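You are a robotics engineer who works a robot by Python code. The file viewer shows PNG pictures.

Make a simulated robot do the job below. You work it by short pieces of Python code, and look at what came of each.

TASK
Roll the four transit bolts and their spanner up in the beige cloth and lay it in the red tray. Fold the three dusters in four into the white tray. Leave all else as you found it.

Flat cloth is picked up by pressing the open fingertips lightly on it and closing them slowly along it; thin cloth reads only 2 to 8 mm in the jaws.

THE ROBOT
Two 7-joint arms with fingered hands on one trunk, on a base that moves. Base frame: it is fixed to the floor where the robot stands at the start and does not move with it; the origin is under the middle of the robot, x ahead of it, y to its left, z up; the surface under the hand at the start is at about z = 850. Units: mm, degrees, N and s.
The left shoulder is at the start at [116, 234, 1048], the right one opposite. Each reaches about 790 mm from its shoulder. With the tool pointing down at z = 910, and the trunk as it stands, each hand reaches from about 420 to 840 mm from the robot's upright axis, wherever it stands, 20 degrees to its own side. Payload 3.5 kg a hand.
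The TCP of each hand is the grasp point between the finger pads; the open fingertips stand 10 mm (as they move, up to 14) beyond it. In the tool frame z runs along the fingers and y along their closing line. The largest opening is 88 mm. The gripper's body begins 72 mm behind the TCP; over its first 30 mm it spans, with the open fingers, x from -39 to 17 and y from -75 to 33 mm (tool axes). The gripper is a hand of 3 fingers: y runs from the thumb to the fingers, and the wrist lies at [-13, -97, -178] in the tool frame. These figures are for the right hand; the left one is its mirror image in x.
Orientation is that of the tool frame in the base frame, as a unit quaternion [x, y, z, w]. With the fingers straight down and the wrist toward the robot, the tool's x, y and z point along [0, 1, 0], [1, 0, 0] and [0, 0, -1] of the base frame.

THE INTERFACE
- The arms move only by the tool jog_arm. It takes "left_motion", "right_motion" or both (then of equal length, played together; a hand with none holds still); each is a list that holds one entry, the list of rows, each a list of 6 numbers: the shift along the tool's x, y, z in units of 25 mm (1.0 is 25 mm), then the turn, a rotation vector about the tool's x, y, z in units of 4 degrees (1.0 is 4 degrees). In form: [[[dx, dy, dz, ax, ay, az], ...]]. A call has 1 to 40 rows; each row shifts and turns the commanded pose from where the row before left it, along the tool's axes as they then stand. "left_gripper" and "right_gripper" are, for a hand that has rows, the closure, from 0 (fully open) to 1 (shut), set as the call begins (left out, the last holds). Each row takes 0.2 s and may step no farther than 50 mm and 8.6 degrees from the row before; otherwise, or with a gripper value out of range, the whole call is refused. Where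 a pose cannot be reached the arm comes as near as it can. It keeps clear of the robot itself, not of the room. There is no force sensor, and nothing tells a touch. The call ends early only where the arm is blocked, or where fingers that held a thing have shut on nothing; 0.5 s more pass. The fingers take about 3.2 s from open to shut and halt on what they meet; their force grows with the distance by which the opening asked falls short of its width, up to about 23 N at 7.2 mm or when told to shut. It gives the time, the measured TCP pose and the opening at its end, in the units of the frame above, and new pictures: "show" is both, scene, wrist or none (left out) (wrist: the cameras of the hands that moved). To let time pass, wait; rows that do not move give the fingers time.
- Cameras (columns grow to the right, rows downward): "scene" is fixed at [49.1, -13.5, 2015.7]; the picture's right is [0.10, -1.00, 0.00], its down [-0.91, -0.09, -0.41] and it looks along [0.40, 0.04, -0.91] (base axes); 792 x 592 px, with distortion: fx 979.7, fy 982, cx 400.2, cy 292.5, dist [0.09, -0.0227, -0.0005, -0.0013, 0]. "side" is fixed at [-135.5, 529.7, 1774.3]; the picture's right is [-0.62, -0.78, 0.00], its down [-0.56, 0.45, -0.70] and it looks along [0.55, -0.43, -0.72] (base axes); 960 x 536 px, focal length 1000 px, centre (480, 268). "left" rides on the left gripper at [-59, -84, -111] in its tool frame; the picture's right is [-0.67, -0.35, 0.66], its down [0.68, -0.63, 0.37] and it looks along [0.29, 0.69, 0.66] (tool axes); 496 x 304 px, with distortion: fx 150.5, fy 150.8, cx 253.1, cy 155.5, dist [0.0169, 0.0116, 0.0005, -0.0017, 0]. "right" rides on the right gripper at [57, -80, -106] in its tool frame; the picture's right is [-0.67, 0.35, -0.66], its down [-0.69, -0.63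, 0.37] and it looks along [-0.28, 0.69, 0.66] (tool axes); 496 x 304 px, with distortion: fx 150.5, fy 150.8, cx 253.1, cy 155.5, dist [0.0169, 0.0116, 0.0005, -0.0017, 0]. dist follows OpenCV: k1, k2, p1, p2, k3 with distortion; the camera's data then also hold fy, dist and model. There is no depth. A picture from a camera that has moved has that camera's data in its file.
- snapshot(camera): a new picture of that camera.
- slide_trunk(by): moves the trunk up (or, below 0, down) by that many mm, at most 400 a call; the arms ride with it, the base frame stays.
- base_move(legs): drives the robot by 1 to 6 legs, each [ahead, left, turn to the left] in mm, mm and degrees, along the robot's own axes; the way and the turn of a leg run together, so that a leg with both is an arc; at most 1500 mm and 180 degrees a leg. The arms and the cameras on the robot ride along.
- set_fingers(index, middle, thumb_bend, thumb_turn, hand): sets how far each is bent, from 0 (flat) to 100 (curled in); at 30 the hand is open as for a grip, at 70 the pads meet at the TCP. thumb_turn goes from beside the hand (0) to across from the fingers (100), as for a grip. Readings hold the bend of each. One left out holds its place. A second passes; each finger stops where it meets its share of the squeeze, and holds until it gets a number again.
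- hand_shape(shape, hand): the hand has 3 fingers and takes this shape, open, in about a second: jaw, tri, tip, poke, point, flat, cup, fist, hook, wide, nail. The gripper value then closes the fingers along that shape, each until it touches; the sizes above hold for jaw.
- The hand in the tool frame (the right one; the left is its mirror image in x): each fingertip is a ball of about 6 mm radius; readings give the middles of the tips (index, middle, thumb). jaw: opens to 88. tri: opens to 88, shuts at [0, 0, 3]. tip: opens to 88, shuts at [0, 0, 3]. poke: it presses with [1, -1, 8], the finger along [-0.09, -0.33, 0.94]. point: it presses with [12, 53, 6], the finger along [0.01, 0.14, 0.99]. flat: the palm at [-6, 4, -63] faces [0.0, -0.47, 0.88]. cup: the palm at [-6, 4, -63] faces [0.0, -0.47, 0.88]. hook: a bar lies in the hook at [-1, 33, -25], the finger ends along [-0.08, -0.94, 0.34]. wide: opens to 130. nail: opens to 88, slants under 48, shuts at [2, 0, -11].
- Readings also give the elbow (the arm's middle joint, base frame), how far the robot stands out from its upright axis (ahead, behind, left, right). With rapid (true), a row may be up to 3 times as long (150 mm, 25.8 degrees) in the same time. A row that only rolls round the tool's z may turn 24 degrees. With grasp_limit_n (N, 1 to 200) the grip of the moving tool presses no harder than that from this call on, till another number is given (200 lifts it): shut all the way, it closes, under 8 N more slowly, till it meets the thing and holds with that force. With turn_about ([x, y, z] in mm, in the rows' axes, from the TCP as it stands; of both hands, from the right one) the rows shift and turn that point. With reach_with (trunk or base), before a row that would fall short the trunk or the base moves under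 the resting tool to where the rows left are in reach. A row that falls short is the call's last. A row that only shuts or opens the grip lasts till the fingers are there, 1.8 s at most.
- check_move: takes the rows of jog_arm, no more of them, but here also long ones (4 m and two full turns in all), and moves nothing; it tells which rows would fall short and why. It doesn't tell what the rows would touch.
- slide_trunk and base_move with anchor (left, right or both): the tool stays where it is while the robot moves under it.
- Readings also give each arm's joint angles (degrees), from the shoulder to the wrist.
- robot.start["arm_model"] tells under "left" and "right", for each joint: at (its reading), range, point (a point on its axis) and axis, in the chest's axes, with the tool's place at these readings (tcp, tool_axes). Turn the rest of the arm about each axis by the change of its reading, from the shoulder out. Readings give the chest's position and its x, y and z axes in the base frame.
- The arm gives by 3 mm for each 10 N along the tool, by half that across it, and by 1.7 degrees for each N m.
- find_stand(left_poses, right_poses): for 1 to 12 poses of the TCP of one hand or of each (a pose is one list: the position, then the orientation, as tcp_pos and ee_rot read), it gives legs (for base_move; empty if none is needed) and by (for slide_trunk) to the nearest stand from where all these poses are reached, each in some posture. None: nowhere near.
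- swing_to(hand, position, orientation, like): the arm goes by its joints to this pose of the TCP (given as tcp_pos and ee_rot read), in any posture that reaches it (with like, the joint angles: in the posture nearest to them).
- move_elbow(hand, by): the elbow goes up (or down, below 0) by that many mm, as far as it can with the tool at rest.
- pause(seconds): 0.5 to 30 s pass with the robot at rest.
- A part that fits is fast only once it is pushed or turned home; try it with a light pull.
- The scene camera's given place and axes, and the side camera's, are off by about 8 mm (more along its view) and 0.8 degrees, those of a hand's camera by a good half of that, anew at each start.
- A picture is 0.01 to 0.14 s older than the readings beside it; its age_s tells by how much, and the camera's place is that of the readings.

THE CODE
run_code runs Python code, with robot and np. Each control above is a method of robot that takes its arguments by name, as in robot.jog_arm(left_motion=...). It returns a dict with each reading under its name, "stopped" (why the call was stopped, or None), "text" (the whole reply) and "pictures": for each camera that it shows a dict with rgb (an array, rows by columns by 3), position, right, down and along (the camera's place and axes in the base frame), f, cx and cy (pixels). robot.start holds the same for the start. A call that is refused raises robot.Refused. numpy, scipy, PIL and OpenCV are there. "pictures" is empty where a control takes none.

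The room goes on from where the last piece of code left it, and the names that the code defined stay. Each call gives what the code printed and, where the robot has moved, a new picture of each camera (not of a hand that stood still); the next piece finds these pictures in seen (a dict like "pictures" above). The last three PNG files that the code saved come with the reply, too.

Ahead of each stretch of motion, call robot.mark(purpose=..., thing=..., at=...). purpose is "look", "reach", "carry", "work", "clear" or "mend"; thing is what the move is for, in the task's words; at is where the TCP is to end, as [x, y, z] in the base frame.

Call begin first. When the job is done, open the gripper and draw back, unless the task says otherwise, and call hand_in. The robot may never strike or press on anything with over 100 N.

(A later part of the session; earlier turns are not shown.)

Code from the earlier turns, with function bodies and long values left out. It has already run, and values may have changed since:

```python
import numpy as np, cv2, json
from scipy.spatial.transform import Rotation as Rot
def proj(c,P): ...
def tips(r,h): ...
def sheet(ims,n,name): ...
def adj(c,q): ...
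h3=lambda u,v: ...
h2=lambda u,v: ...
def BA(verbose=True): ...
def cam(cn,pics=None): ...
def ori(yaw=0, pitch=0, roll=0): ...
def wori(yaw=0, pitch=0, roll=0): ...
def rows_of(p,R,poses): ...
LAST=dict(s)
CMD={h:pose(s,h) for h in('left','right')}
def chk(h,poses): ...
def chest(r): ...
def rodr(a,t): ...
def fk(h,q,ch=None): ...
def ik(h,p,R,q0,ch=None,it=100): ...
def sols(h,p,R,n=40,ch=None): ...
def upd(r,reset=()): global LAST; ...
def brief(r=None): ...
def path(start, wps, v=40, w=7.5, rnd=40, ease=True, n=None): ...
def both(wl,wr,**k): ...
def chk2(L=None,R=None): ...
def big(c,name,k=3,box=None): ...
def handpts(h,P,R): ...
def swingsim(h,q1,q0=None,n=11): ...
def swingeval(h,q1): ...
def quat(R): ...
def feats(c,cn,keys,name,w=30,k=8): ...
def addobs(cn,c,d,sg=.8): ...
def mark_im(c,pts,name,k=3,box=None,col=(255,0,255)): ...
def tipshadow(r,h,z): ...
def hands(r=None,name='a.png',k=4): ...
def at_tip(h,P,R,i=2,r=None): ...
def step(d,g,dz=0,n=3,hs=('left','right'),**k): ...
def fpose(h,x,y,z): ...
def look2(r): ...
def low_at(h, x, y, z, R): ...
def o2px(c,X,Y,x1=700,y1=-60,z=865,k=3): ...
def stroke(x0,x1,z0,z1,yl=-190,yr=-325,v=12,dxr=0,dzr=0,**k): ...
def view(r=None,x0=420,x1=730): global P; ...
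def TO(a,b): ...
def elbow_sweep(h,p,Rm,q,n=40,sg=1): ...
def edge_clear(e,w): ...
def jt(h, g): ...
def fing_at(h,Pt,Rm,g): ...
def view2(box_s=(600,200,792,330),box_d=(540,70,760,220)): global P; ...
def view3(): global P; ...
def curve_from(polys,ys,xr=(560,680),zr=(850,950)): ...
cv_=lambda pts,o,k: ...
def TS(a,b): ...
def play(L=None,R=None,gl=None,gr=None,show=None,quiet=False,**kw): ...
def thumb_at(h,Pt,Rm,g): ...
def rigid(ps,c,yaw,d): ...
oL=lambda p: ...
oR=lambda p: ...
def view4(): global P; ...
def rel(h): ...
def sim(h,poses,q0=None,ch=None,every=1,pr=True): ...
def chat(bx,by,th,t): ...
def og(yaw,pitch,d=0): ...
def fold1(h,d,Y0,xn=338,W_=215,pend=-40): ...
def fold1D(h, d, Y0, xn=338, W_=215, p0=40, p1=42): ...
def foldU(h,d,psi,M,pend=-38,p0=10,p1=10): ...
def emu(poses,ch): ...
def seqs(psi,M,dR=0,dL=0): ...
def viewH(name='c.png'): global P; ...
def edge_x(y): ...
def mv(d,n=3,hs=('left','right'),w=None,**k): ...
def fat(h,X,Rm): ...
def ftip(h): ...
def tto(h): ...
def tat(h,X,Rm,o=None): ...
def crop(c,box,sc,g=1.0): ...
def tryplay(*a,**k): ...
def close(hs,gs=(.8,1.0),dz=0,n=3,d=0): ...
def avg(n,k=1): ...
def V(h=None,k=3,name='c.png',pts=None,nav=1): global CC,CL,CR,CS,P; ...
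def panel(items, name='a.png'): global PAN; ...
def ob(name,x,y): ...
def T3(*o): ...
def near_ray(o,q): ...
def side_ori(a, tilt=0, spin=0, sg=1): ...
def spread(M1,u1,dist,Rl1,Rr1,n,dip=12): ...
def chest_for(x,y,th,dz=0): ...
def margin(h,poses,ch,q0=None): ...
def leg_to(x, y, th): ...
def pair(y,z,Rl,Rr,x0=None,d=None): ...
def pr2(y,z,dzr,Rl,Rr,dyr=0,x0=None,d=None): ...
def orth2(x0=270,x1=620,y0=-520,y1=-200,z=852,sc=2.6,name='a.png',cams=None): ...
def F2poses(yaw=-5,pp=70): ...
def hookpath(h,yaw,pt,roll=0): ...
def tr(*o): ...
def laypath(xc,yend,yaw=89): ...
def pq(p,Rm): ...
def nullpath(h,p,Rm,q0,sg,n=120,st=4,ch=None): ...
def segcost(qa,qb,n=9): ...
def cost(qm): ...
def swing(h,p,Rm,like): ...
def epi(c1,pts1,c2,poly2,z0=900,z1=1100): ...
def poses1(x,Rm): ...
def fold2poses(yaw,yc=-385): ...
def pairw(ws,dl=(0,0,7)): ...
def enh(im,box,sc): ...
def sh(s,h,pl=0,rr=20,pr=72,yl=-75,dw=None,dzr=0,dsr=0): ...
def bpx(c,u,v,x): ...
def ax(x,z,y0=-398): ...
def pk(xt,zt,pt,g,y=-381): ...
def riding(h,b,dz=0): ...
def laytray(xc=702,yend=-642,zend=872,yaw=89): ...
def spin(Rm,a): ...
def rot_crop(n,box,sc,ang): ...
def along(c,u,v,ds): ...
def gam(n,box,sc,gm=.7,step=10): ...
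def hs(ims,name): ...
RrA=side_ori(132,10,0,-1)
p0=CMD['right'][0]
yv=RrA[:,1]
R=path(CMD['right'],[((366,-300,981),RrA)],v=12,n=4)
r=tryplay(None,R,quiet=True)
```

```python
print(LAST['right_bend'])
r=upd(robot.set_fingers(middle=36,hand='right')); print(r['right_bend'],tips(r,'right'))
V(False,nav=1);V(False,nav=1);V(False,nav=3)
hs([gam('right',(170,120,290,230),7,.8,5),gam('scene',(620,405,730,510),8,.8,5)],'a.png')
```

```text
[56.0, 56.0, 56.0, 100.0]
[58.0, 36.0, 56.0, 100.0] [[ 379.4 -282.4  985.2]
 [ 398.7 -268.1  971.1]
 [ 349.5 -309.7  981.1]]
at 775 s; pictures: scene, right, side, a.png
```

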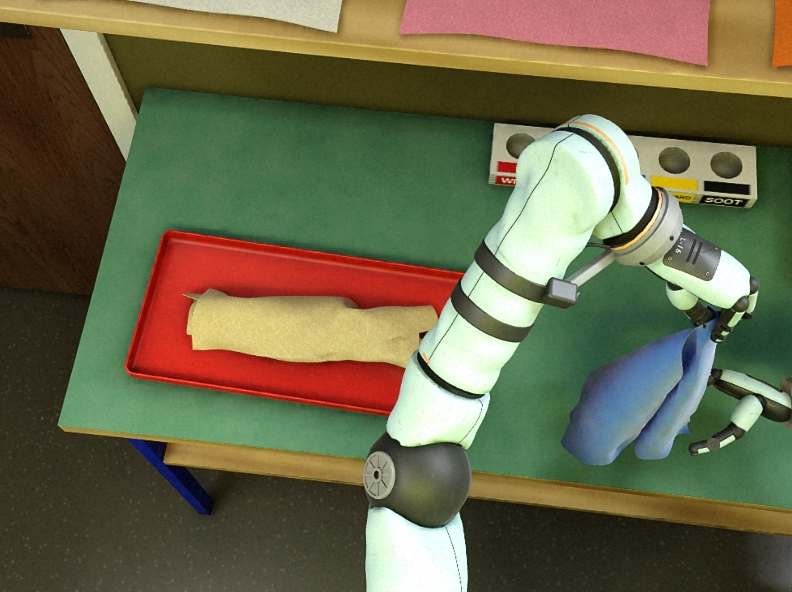

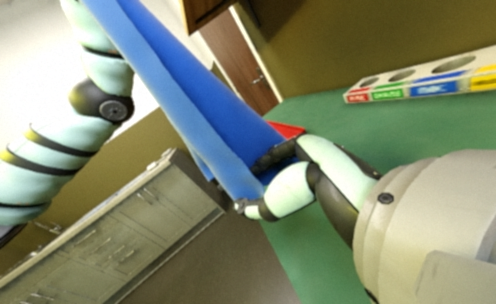

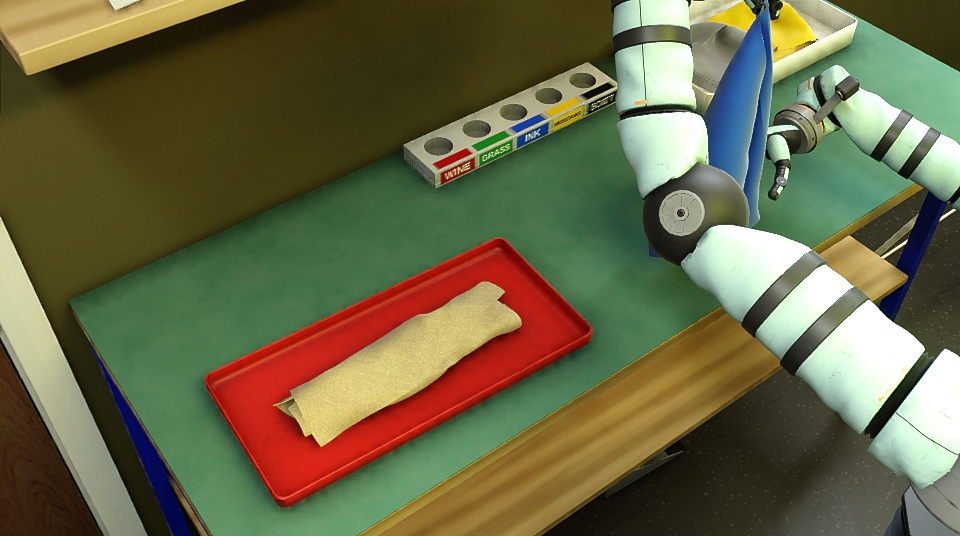

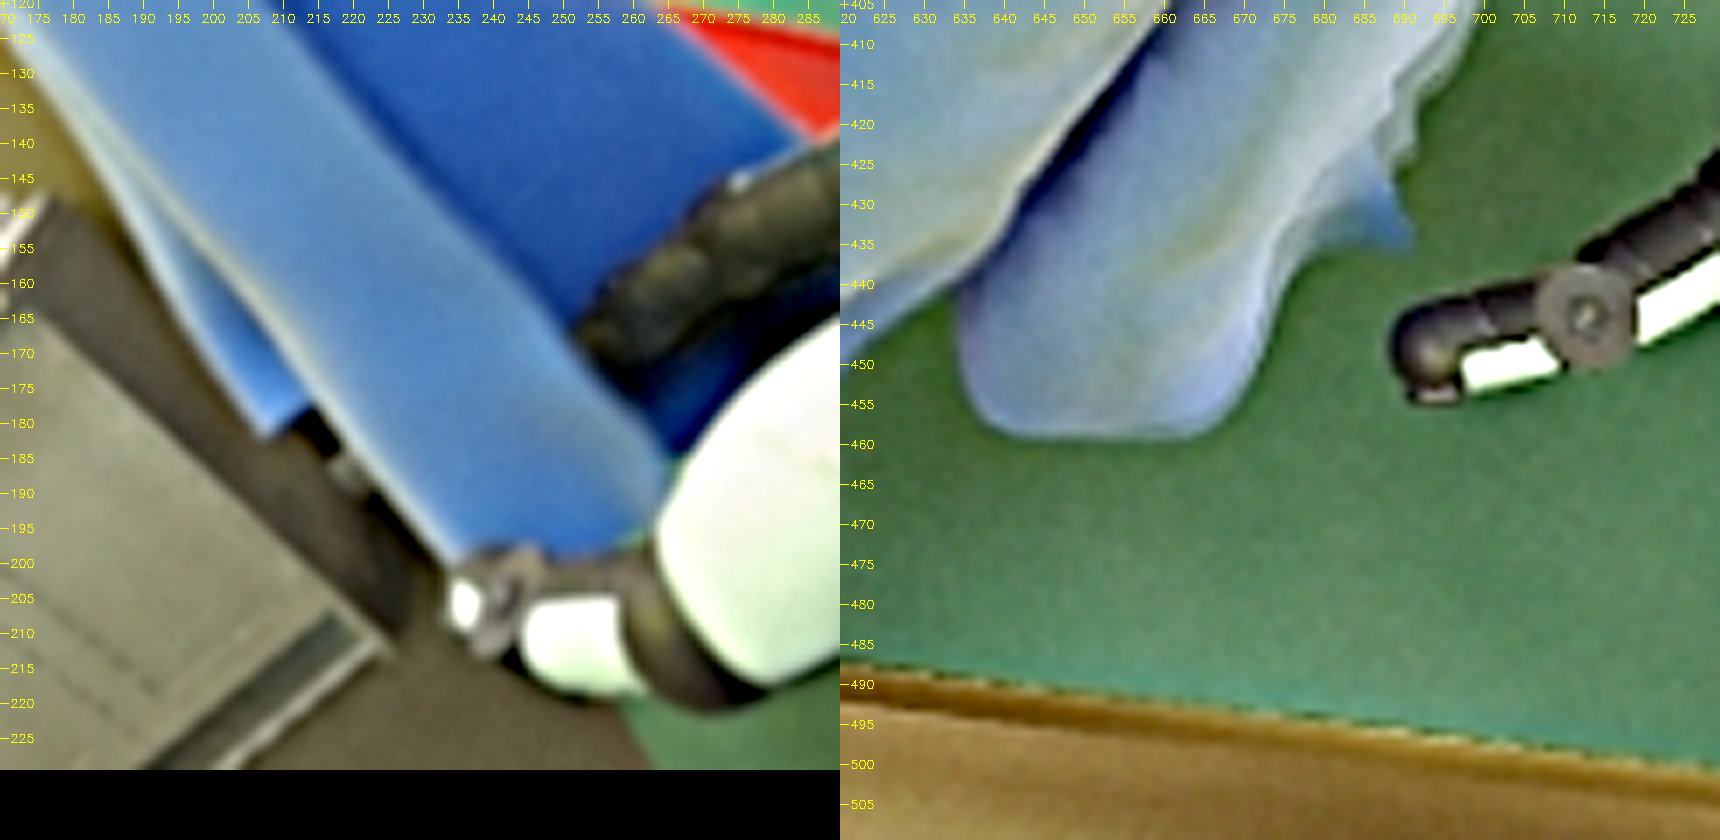

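```python
V(False,nav=4)
hs([gam('right',(170,120,290,230),7,.8,5),gam('scene',(620,385,730,490),8,.8,5)],'a.png')
tr(('right',264,191),('scene',691,436))
epi(CR,[(258,176),(250,166),(240,153),(225,136)],CC,[(691,436),(686,423),(690,420),(692,412),(699,403),(705,380),(710,355)],950,1060);
```

```text
[ 369.6 -308.3  973.6] [4.2 4.2]
(258, 176) [ 378.5 -303.6  990. ] 0.2 R px [[258. 176.]]
(250, 166) [ 378.6 -301.2 1003. ] 0.1 R px [[250. 166.]]
(240, 153) [ 379.  -298.6 1019. ] 0.2 R px [[240. 153.]]
(225, 136) [ 378.1 -296.5 1040. ] 0.5 R px [[225. 136.]]
at 775 s; pictures: a.png
```

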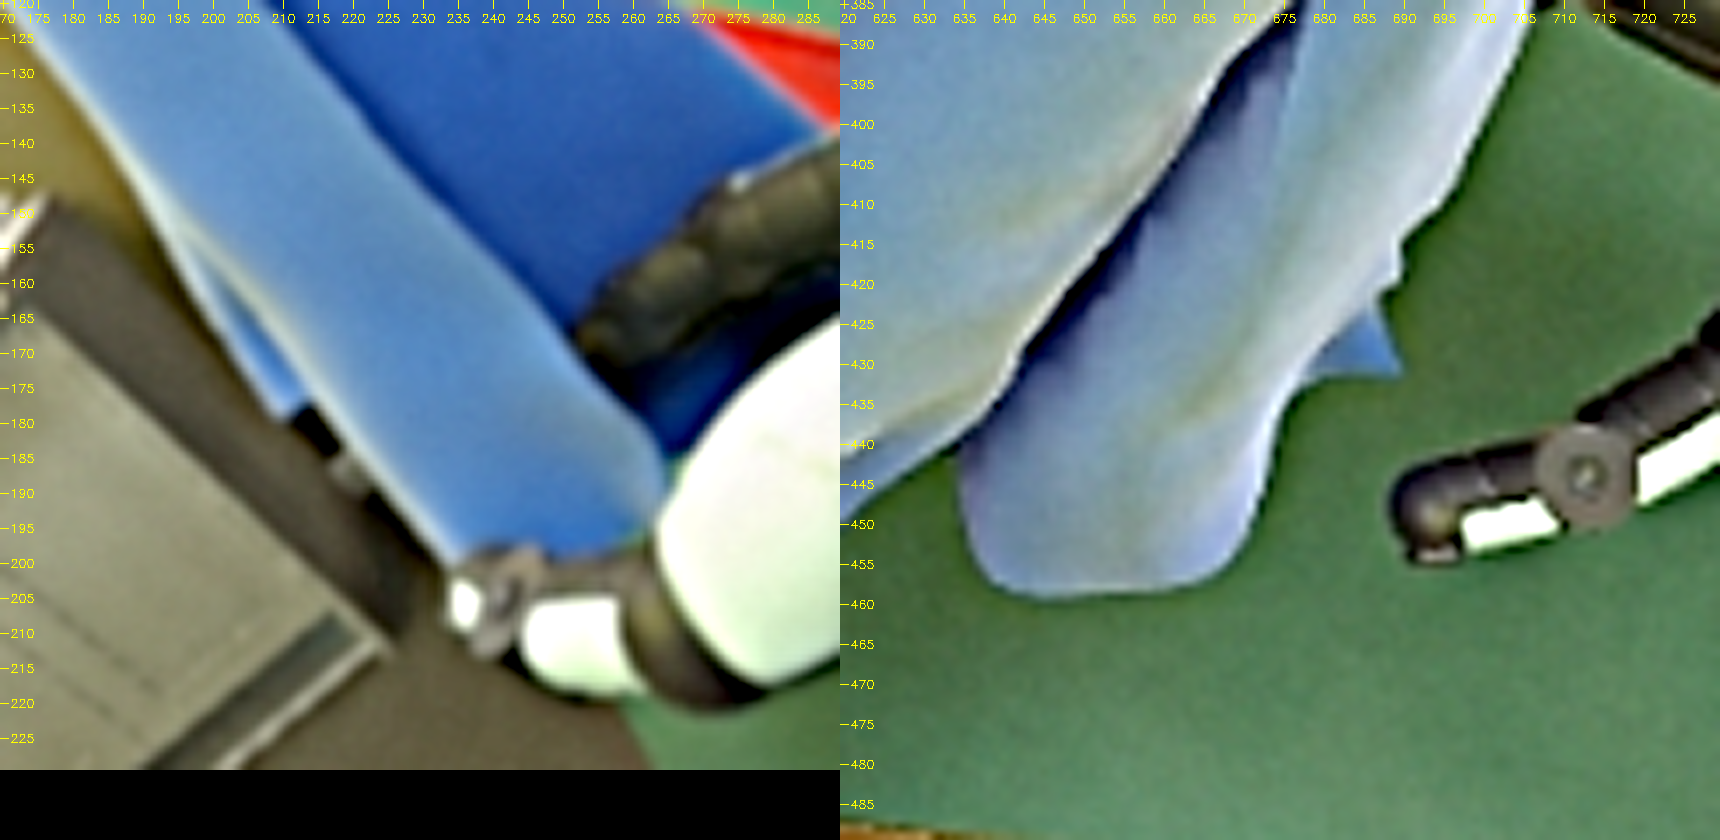

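```python
R=path(CMD['right'],[((353,-296,984),RrA)],v=5,n=5)
r=tryplay(None,R,gr=.68,quiet=True); print(tips(r,'right'),r['right_bend'])
V(False,nav=1);V(False,nav=2)
hs([gam('right',(170,120,290,230),7,.8,5),gam('scene',(620,385,730,490),8,.8,5)],'a.png')
```

```text
[[ 363.7 -280.9  988.7]
 [ 369.5 -279.   974.8]
 [ 341.  -304.1  984.1]] [62.0, 55.0, 59.0, 100.0]
at 778 s; pictures: scene, right, side, a.png
```

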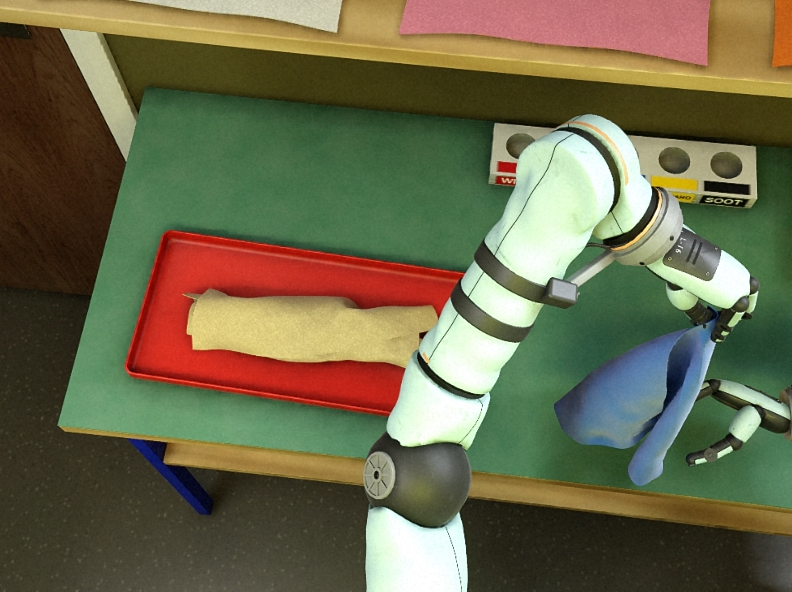

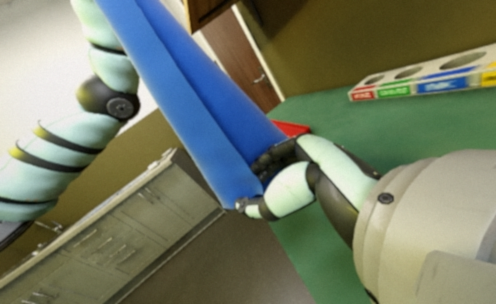

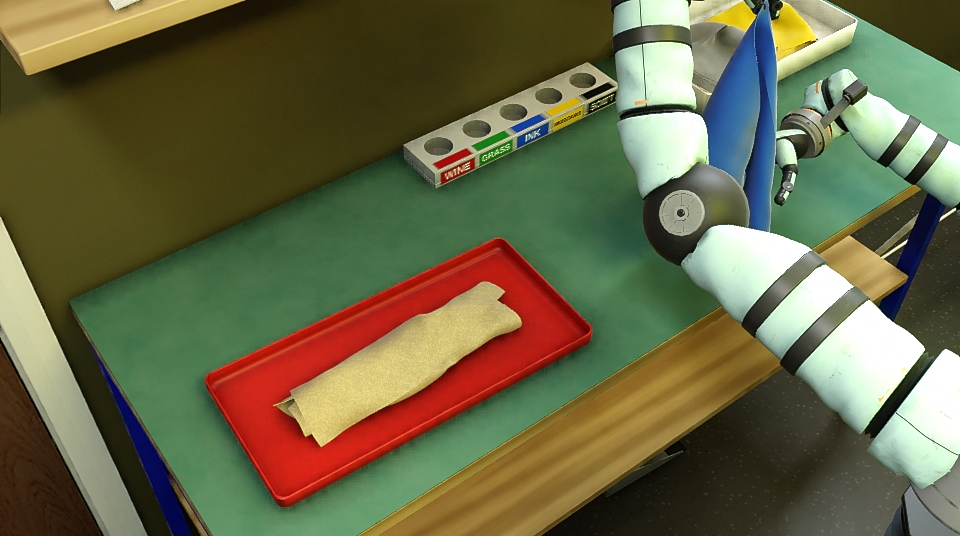

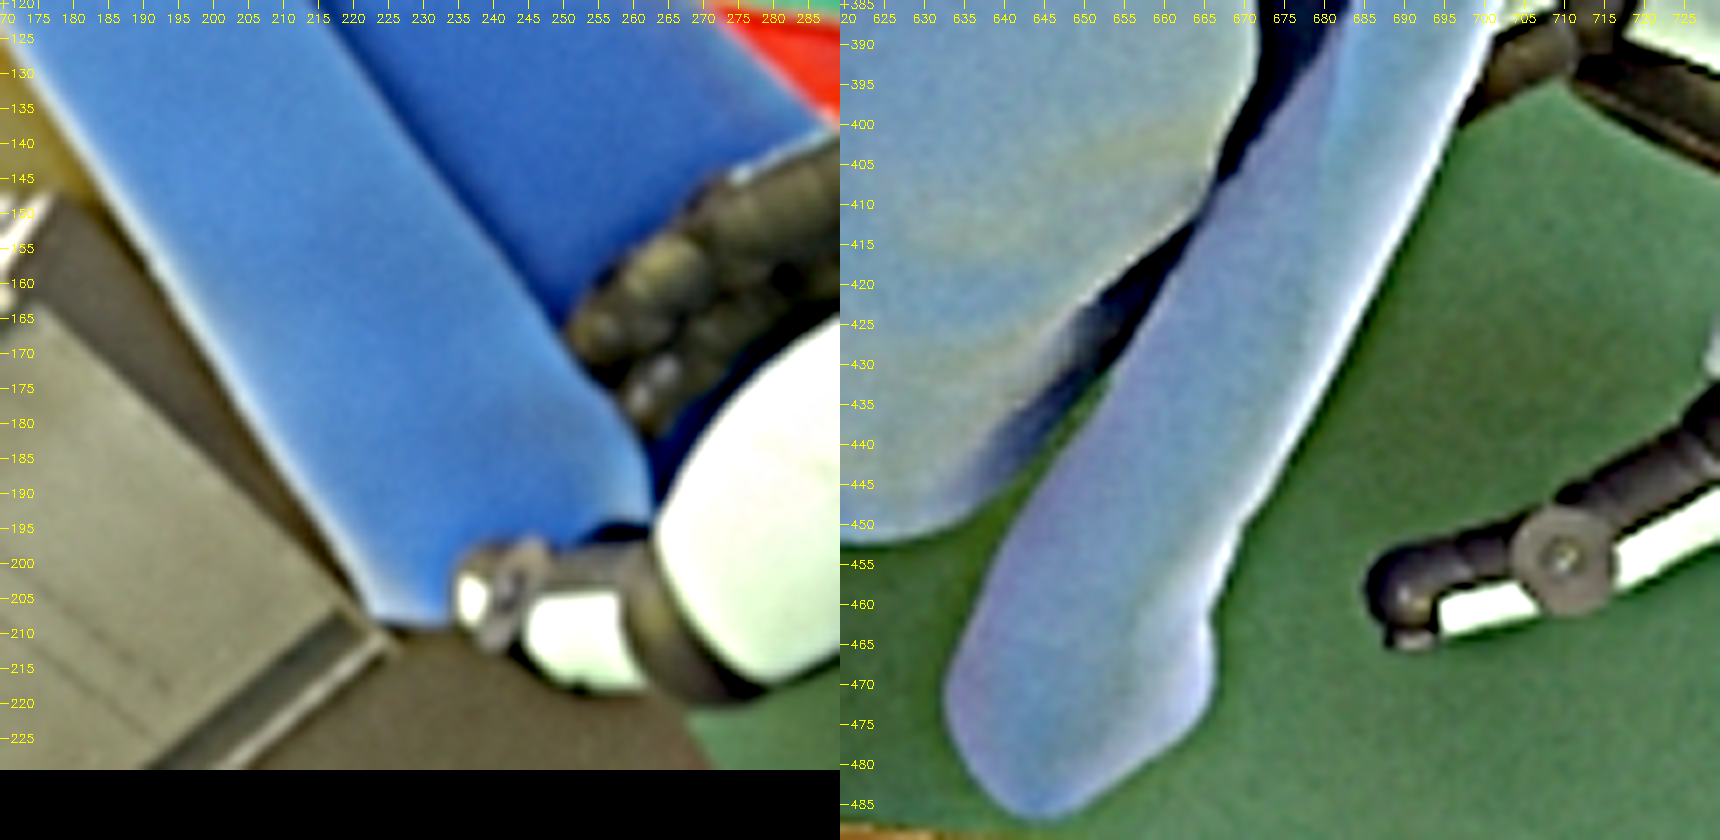

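```python
R=path(CMD['right'],[((352,-285,985),RrA),((322,-284,985),RrA)],v=7,rnd=5)
r=tryplay(None,R,quiet=True); print(tips(r,'right'),r['right_bend'])
V(False,nav=1);V(False,nav=2)
hs([gam('right',(170,120,290,230),7,.8,5),gam('scene',(610,405,730,520),7,.8,5)],'a.png')
```

```text
[[ 334.6 -265.4  989.5]
 [ 336.8 -267.8  976.4]
 [ 306.1 -293.9  985. ]] [57.0, 57.0, 57.0, 100.0]
at 781 s; pictures: scene, right, side, a.png
```

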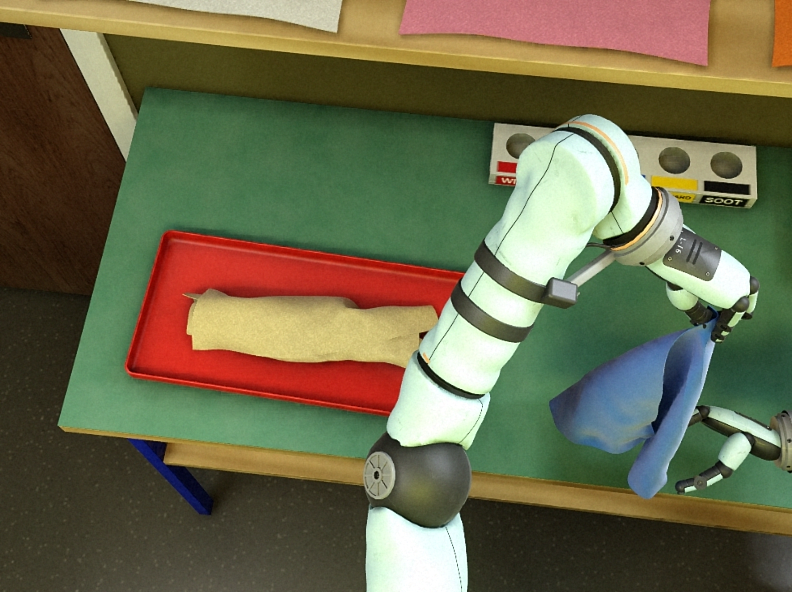

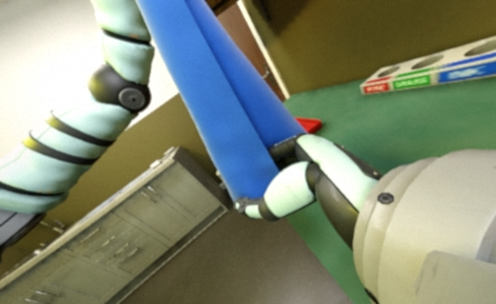

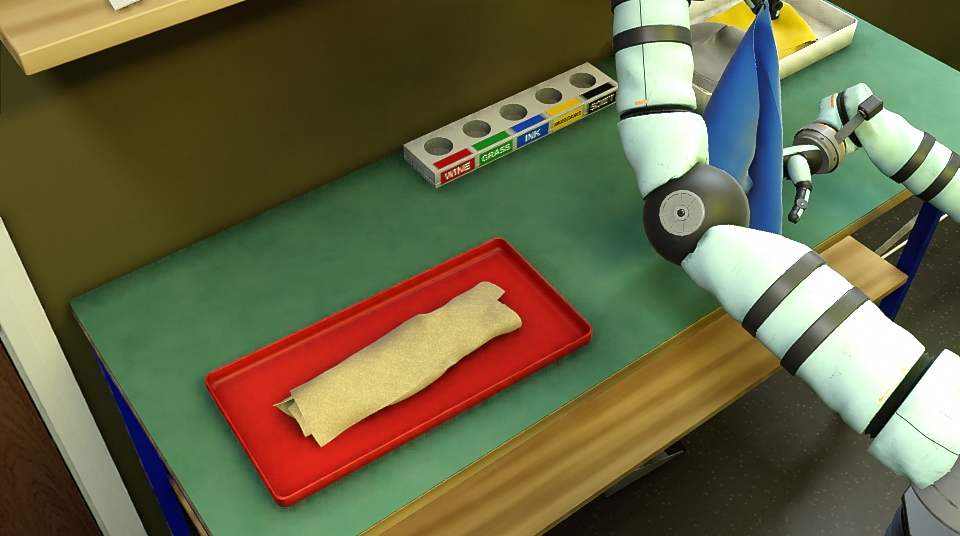

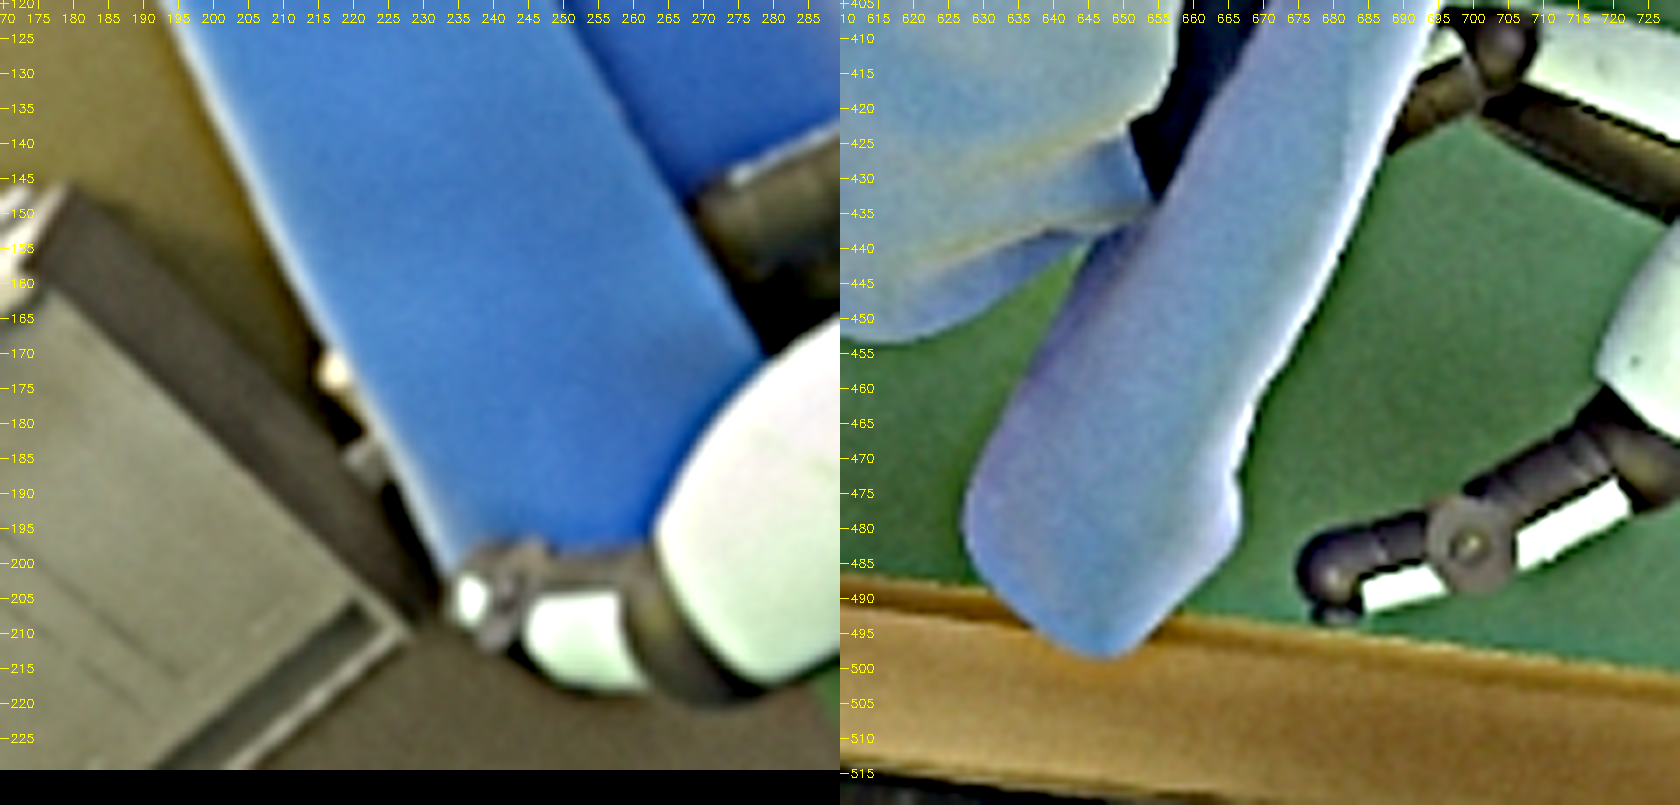

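```python
p0=CMD['right'][0]
R=[(p0+(yv*9-RrA[:,2]*2)*min(1,(i+1)/5),RrA) for i in range(8)]
r=tryplay(None,R,gr=1.0,quiet=True); print(tips(r,'right'),r['right_bend'],np.round(r['right_fingertips'],1))
V(False,nav=1);V(False,nav=2)
hs([gam('right',(170,120,290,230),7,.8,5),gam('scene',(610,405,730,520),7,.8,5)],'a.png')
```

```text
[[ 328.7 -273.5  991. ]
 [ 329.1 -273.6  976. ]
 [ 323.6 -279.4  987. ]] [70.0, 71.0, 70.0, 100.0] [[ 5.6  1.2  3.2]
 [-9.2  1.5  5.4]
 [ 1.5 -6.5  2.9]]
at 784 s; pictures: scene, right, side, a.png
```

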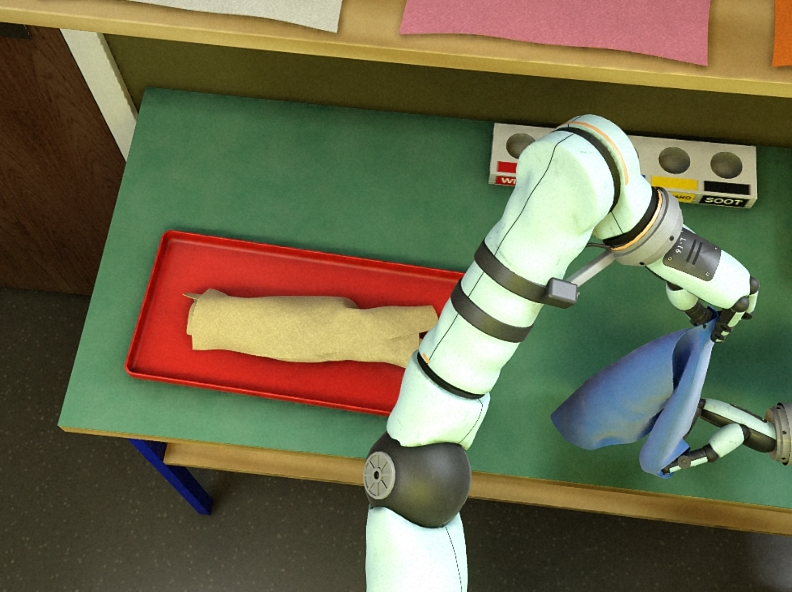

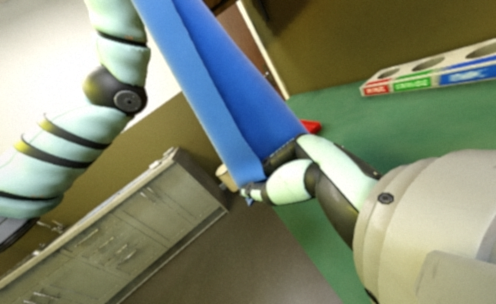

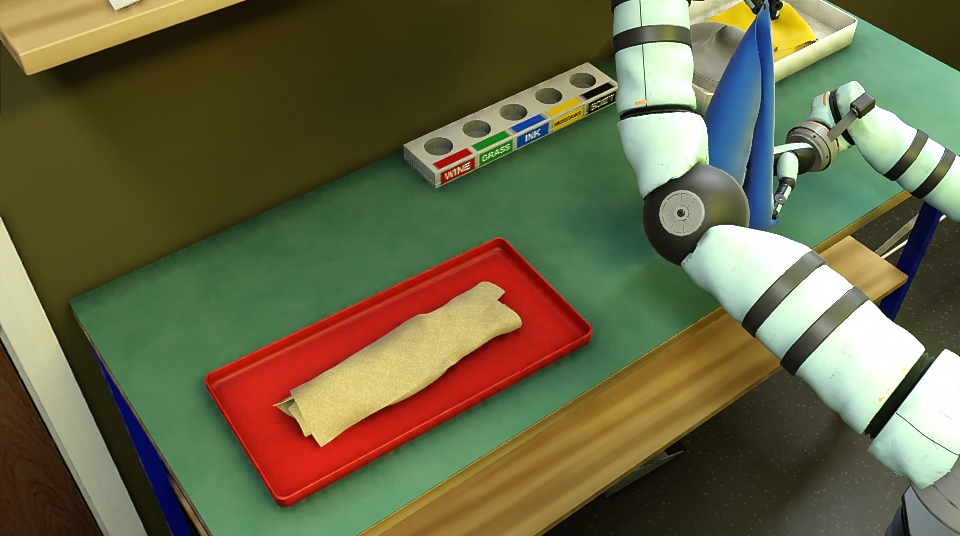

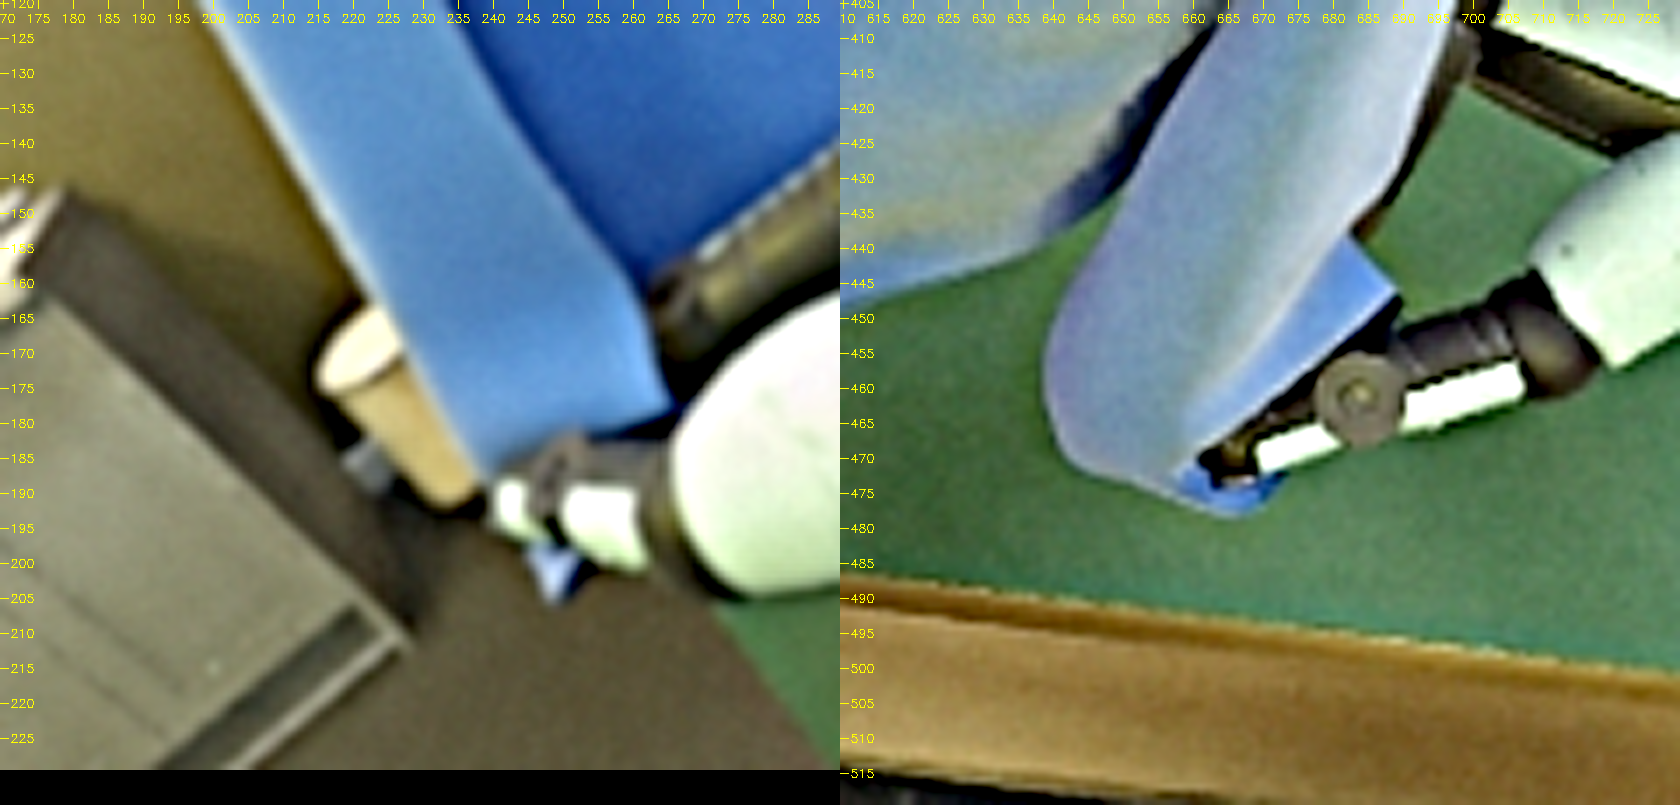

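```python
XL,XR=298,551
def mir(yh,s,h,pl=10,pr=15,hl=-55,hr=60,ds=0,dh=0):
    return (np.array([XL,yh+s,855.+h]),ori(hl,pl)),(np.array([XR,yh+s+ds,855.+h+dh]),ori(hr,pr))
def layseq(yh):
    return [mir(yh,-60,295,pr=22,hr=50,dh=-22),mir(yh,-30,250,pr=22,hr=52,dh=-22),mir(yh,80,160,pr=22,hr=58,ds=-8,dh=-20),mir(yh,175,108,pr=22,hr=62,ds=-10,dh=-19),
            mir(yh,140,124,5,22,hr=66,dh=-22),mir(yh,92,116,-5,25,hr=70,ds=8,dh=-20),mir(yh,48,84,-15,30,hr=72,ds=16,dh=-14),mir(yh,22,42,-22,33,hr=75,ds=21,dh=-6),mir(yh,10,16,-25,35,hr=75,ds=22)]
def fold2L(yc):
    A=lambda x,z:np.array([x,yc,z],float); Rs=ori(-5,106)
    return [(A(245,822),ori(-5,95)),thumb_at('left',A(347,779),Rs,.1),thumb_at('left',A(346,811),Rs,.1),(A(293,846),ori(-5,92)),(A(185,908),ori(-5,92)),(A(238,950),ori(-5,80)),(A(292,976),ori(-5,48)),(A(355,968),ori(-5,5)),(A(428,890),ori(-5,-28))]
def unride(pose_,b):
    bx,by,th=LAST['robot x, y, heading']; Rz=Rot.from_euler('z',th-b[2],degrees=True).as_matrix()
    return (Rz@(pose_[0]-[b[0],b[1],0])+[bx,by,0],Rz@pose_[1])
yh=-415
for b,dz in(((-178,-400,6),0),((-178,-400,6),-70),((-178,-380,9),0),((-178,-380,9),-70),((-170,-360,6),-40)):
    S=layseq(yh); l0,r0=unride(S[0][0],b),unride(S[0][1],b)
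    Ls,Rs_=spread((l0[0]+r0[0])/2,l0[0]-r0[0],np.linalg.norm(l0[0]-r0[0])-4,l0[1],r0[1],20)
    ql=sim('left',Ls,pr=False)[-1][0]; qr=sim('right',Rs_,pr=False)[-1][0]; ch=chest_for(*b,dz)
    Lp=path(S[0][0],[a[0] for a in S[1:]],v=30); Rp=path(S[0][1],[a[1] for a in S[1:]],v=30); F=path(S[-1][0],fold2L(yh+70),v=30)
    ol=sim('left',Lp,ql,ch,pr=False); orr=sim('right',Rp,qr,ch,pr=False)
    print(b,dz,l0[0].round(),r0[0].round(),'spread',margin('left',Ls,None),margin('right',Rs_,None),'lay',margin('left',Lp,ch,ql),margin('right',Rp,ch,qr),'q4 r',round(min(a[0][3] for a in orr)),'el r',orr[-1][2][3].round(),'f2',margin('left',F,ch,ol[-1][0]))
```

```text
(-178, -400, 6) 0 [ 268. -457. 1150.] [ 513. -522. 1128.] spread (5, np.float64(0.001)) (30, np.float64(0.001)) lay (27, np.float64(0.001)) (1, np.float64(0.109)) q4 r 3 el r [ 220. -572. 1052.] f2 (0, np.float64(0.081))
(-178, -400, 6) -70 [ 268. -457. 1150.] [ 513. -522. 1128.] spread (5, np.float64(0.001)) (30, np.float64(0.001)) lay (29, np.float64(0.001)) (3, np.float64(0.049)) q4 r 6 el r [ 228. -589. 1010.] f2 (6, np.float64(0.001))
(-178, -380, 9) 0 [ 251. -499. 1150.] [ 492. -576. 1128.] spread (5, np.float64(0.001)) (30, np.float64(0.001)) lay (30, np.float64(0.001)) (9, np.float64(0.031)) q4 r 11 el r [ 233. -580. 1043.] f2 (0, np.float64(0.095))
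(-178, -380, 9) -70 [ 251. -499. 1150.] [ 492. -576. 1128.] spread (5, np.float64(0.001)) (30, np.float64(0.001)) lay (32, np.float64(0.001)) (27, np.float64(0.001)) q4 r 29 el r [ 231. -595.  963.] f2 (6, np.float64(0.006))
(-170, -360, 6) -40 [ 250. -494. 1150.] [ 495. -558. 1128.] spread (5, np.float64(0.001)) (30, np.float64(0.001)) lay (26, np.float64(0.001)) (9, np.float64(0.004)) q4 r 11 el r [ 235. -573. 1023.] f2 (3, np.float64(0.001))
at 784 s; pictures: none, as the robot has not moved
```

```python
b=(-178,-385,9); S=layseq(yh); l0,r0=unride(S[0][0],b),unride(S[0][1],b)
Ls,Rs_=spread((l0[0]+r0[0])/2+[0,0,70],l0[0]-r0[0],246,l0[1],r0[1],18,dip=14)
c=chk2(Ls,Rs_); print(c); print([round(np.linalg.norm(a[0]-b_[0])) for a,b_ in zip(Ls,Rs_)])
ol=sim('left',Ls,pr=False); orr=sim('right',Rs_,pr=False)
def handpts(h,p,Rm):
    sg=1 if h=='right' else -1
    return np.array([p+Rm@np.array(v,float) for v in[(0,0,0),(0,40,-50),(0,-40,-70),(57*sg,-80,-106),(0,-60,-120),(-13*sg,-97,-178)]])
print([round(np.linalg.norm(handpts('left',*a)[:,None]-handpts('right',*b_)[None],axis=2).min()) for a,b_ in zip(Ls,Rs_)])
if 'every row' in c:
    robot.mark(purpose='work',thing='blue duster, spread by two corners',at=[float(x) for x in Rs_[-1][0]])
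    r=tryplay(Ls,Rs_,quiet=True); brief(); V(None)
```

```text
every row is in reach
[255, 252, 249, 246, 243, 241, 239, 238, 237, 237, 237, 238, 239, 241, 243, 244, 245, 246]
[228, 223, 216, 209, 202, 194, 187, 179, 172, 166, 160, 155, 146, 136, 127, 120, 116, 114]
t 789.5 stopped None base [-173.2, -264.0, -8.7] chest [-146.8, -269.6, 1119.2]
  left [ 257.  -496.4 1219.3] err [ 0.3 -0.7 -0.4] 0.3 w 0.0 q [116, 23, -46, 78, 111, -90, 47] el [221.0, -122.0, 1234.0]
  right [ 490.1 -569.4 1199.8] err [-0.1  0.8  1.5] 0.1 w 0.0 q [91, 43, -14, 55, 100, -94, 8] el [137.0, -659.0, 1151.0]
at 790 s; pictures: scene, right, left, side, c.png
```

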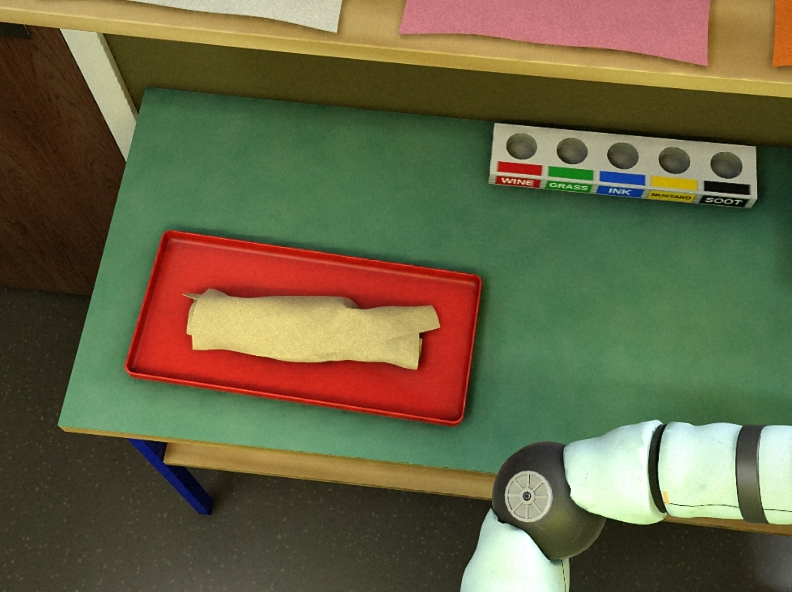

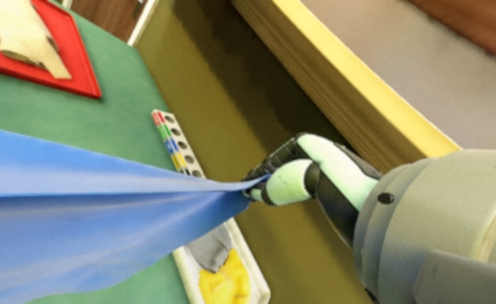

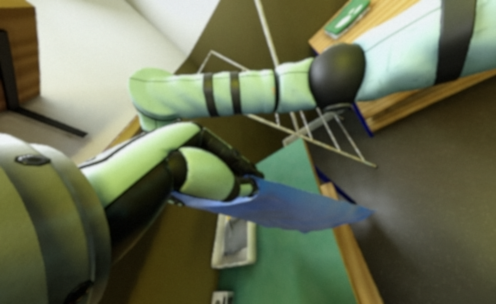

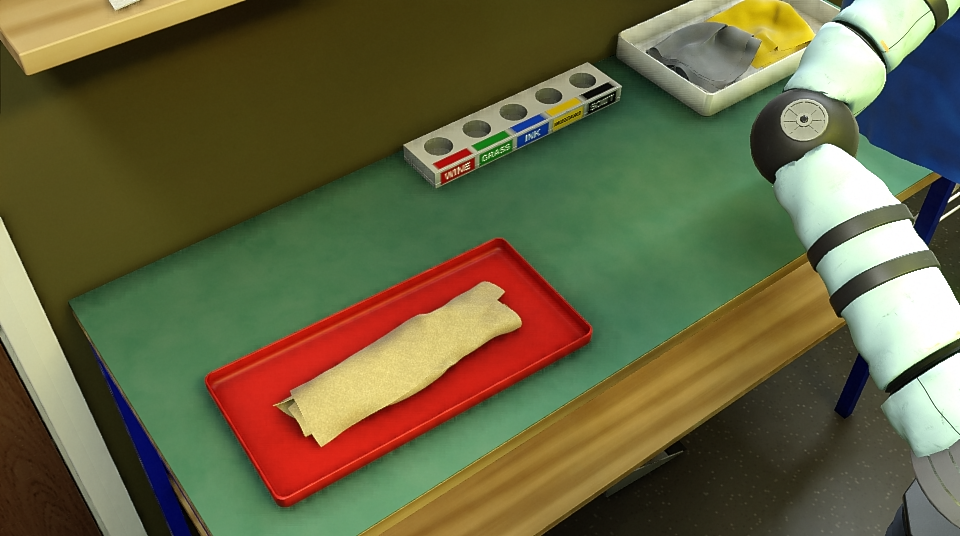

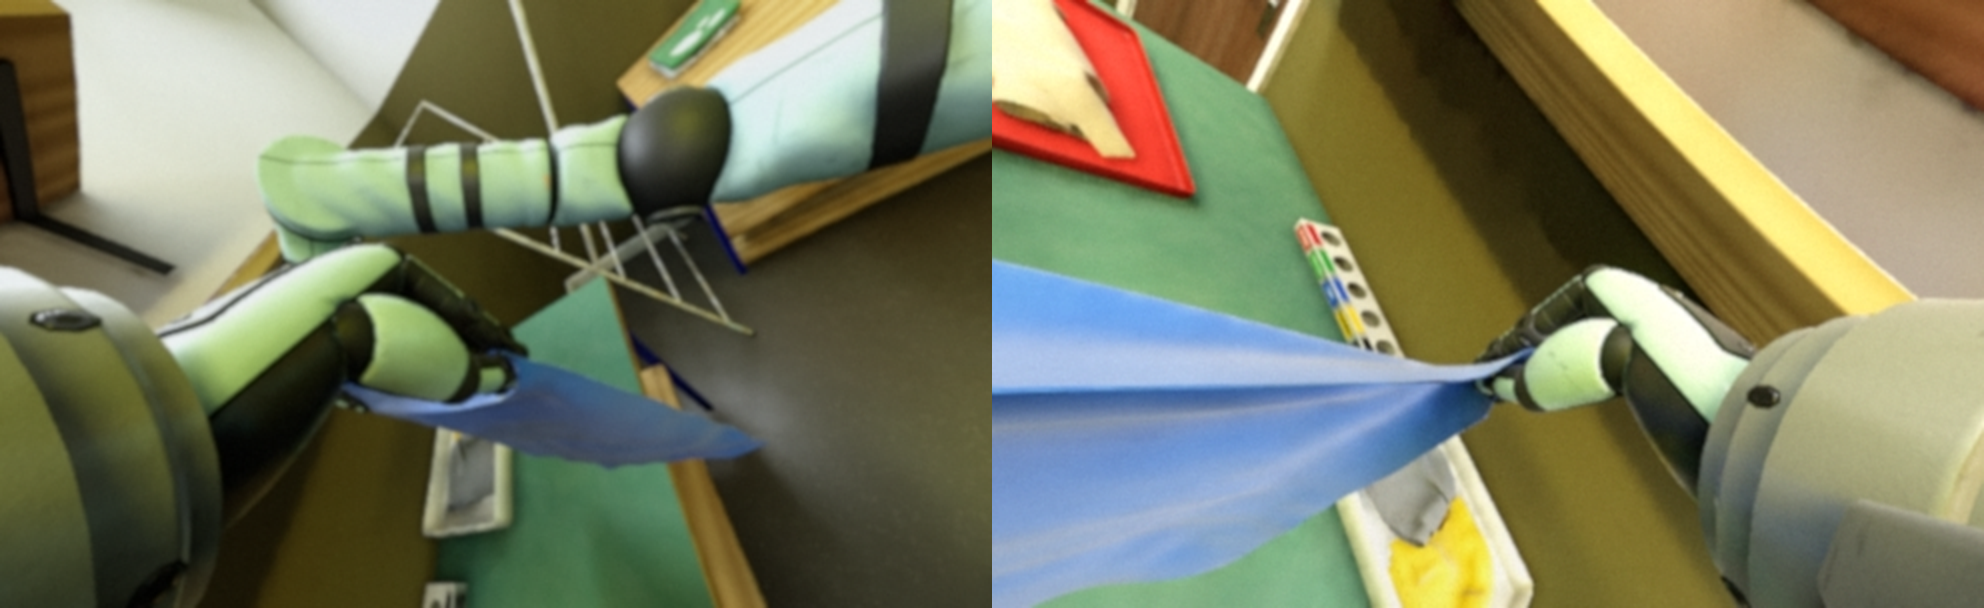

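```python
robot.mark(purpose='carry',thing='blue duster, to the laying place',at=[551,-475,1128])
r=upd(robot.slide_trunk(by=-70),reset=('left','right')); brief()
r=upd(robot.base_move(legs=[leg_to(*b)]),reset=('left','right')); brief()
V(False);V(None)
```

```text
t 791.7 stopped None base [-173.0, -264.0, -8.7] chest [-115.7, -274.3, 1040.7]
  left [ 255.7 -496.  1150.8] err [0. 0. 0.] 0.0 w 0.0 q [126, 28, -51, 84, 114, -88, 52] el [246.0, -116.0, 1176.0]
  right [ 488.8 -570.3 1131.7] err [0. 0. 0.] 0.0 w 0.0 q [95, 50, -16, 67, 105, -95, 16] el [153.0, -688.9, 1065.0]
t 793.7 stopped None base [-176.4, -384.6, 9.1] chest [-119.5, -378.5, 1040.6]
  left [ 302.1 -477.4 1148.9] err [0. 0. 0.] 0.0 w 0.0 q [126, 28, -51, 84, 114, -88, 52] el [177.0, -118.0, 1175.0]
  right [ 547.  -477.  1129.6] err [0. 0. 0.] 0.0 w 0.0 q [95, 50, -16, 66, 105, -95, 16] el [262.0, -690.0, 1064.0]
at 795 s; pictures: scene, right, left, side, c.png
```

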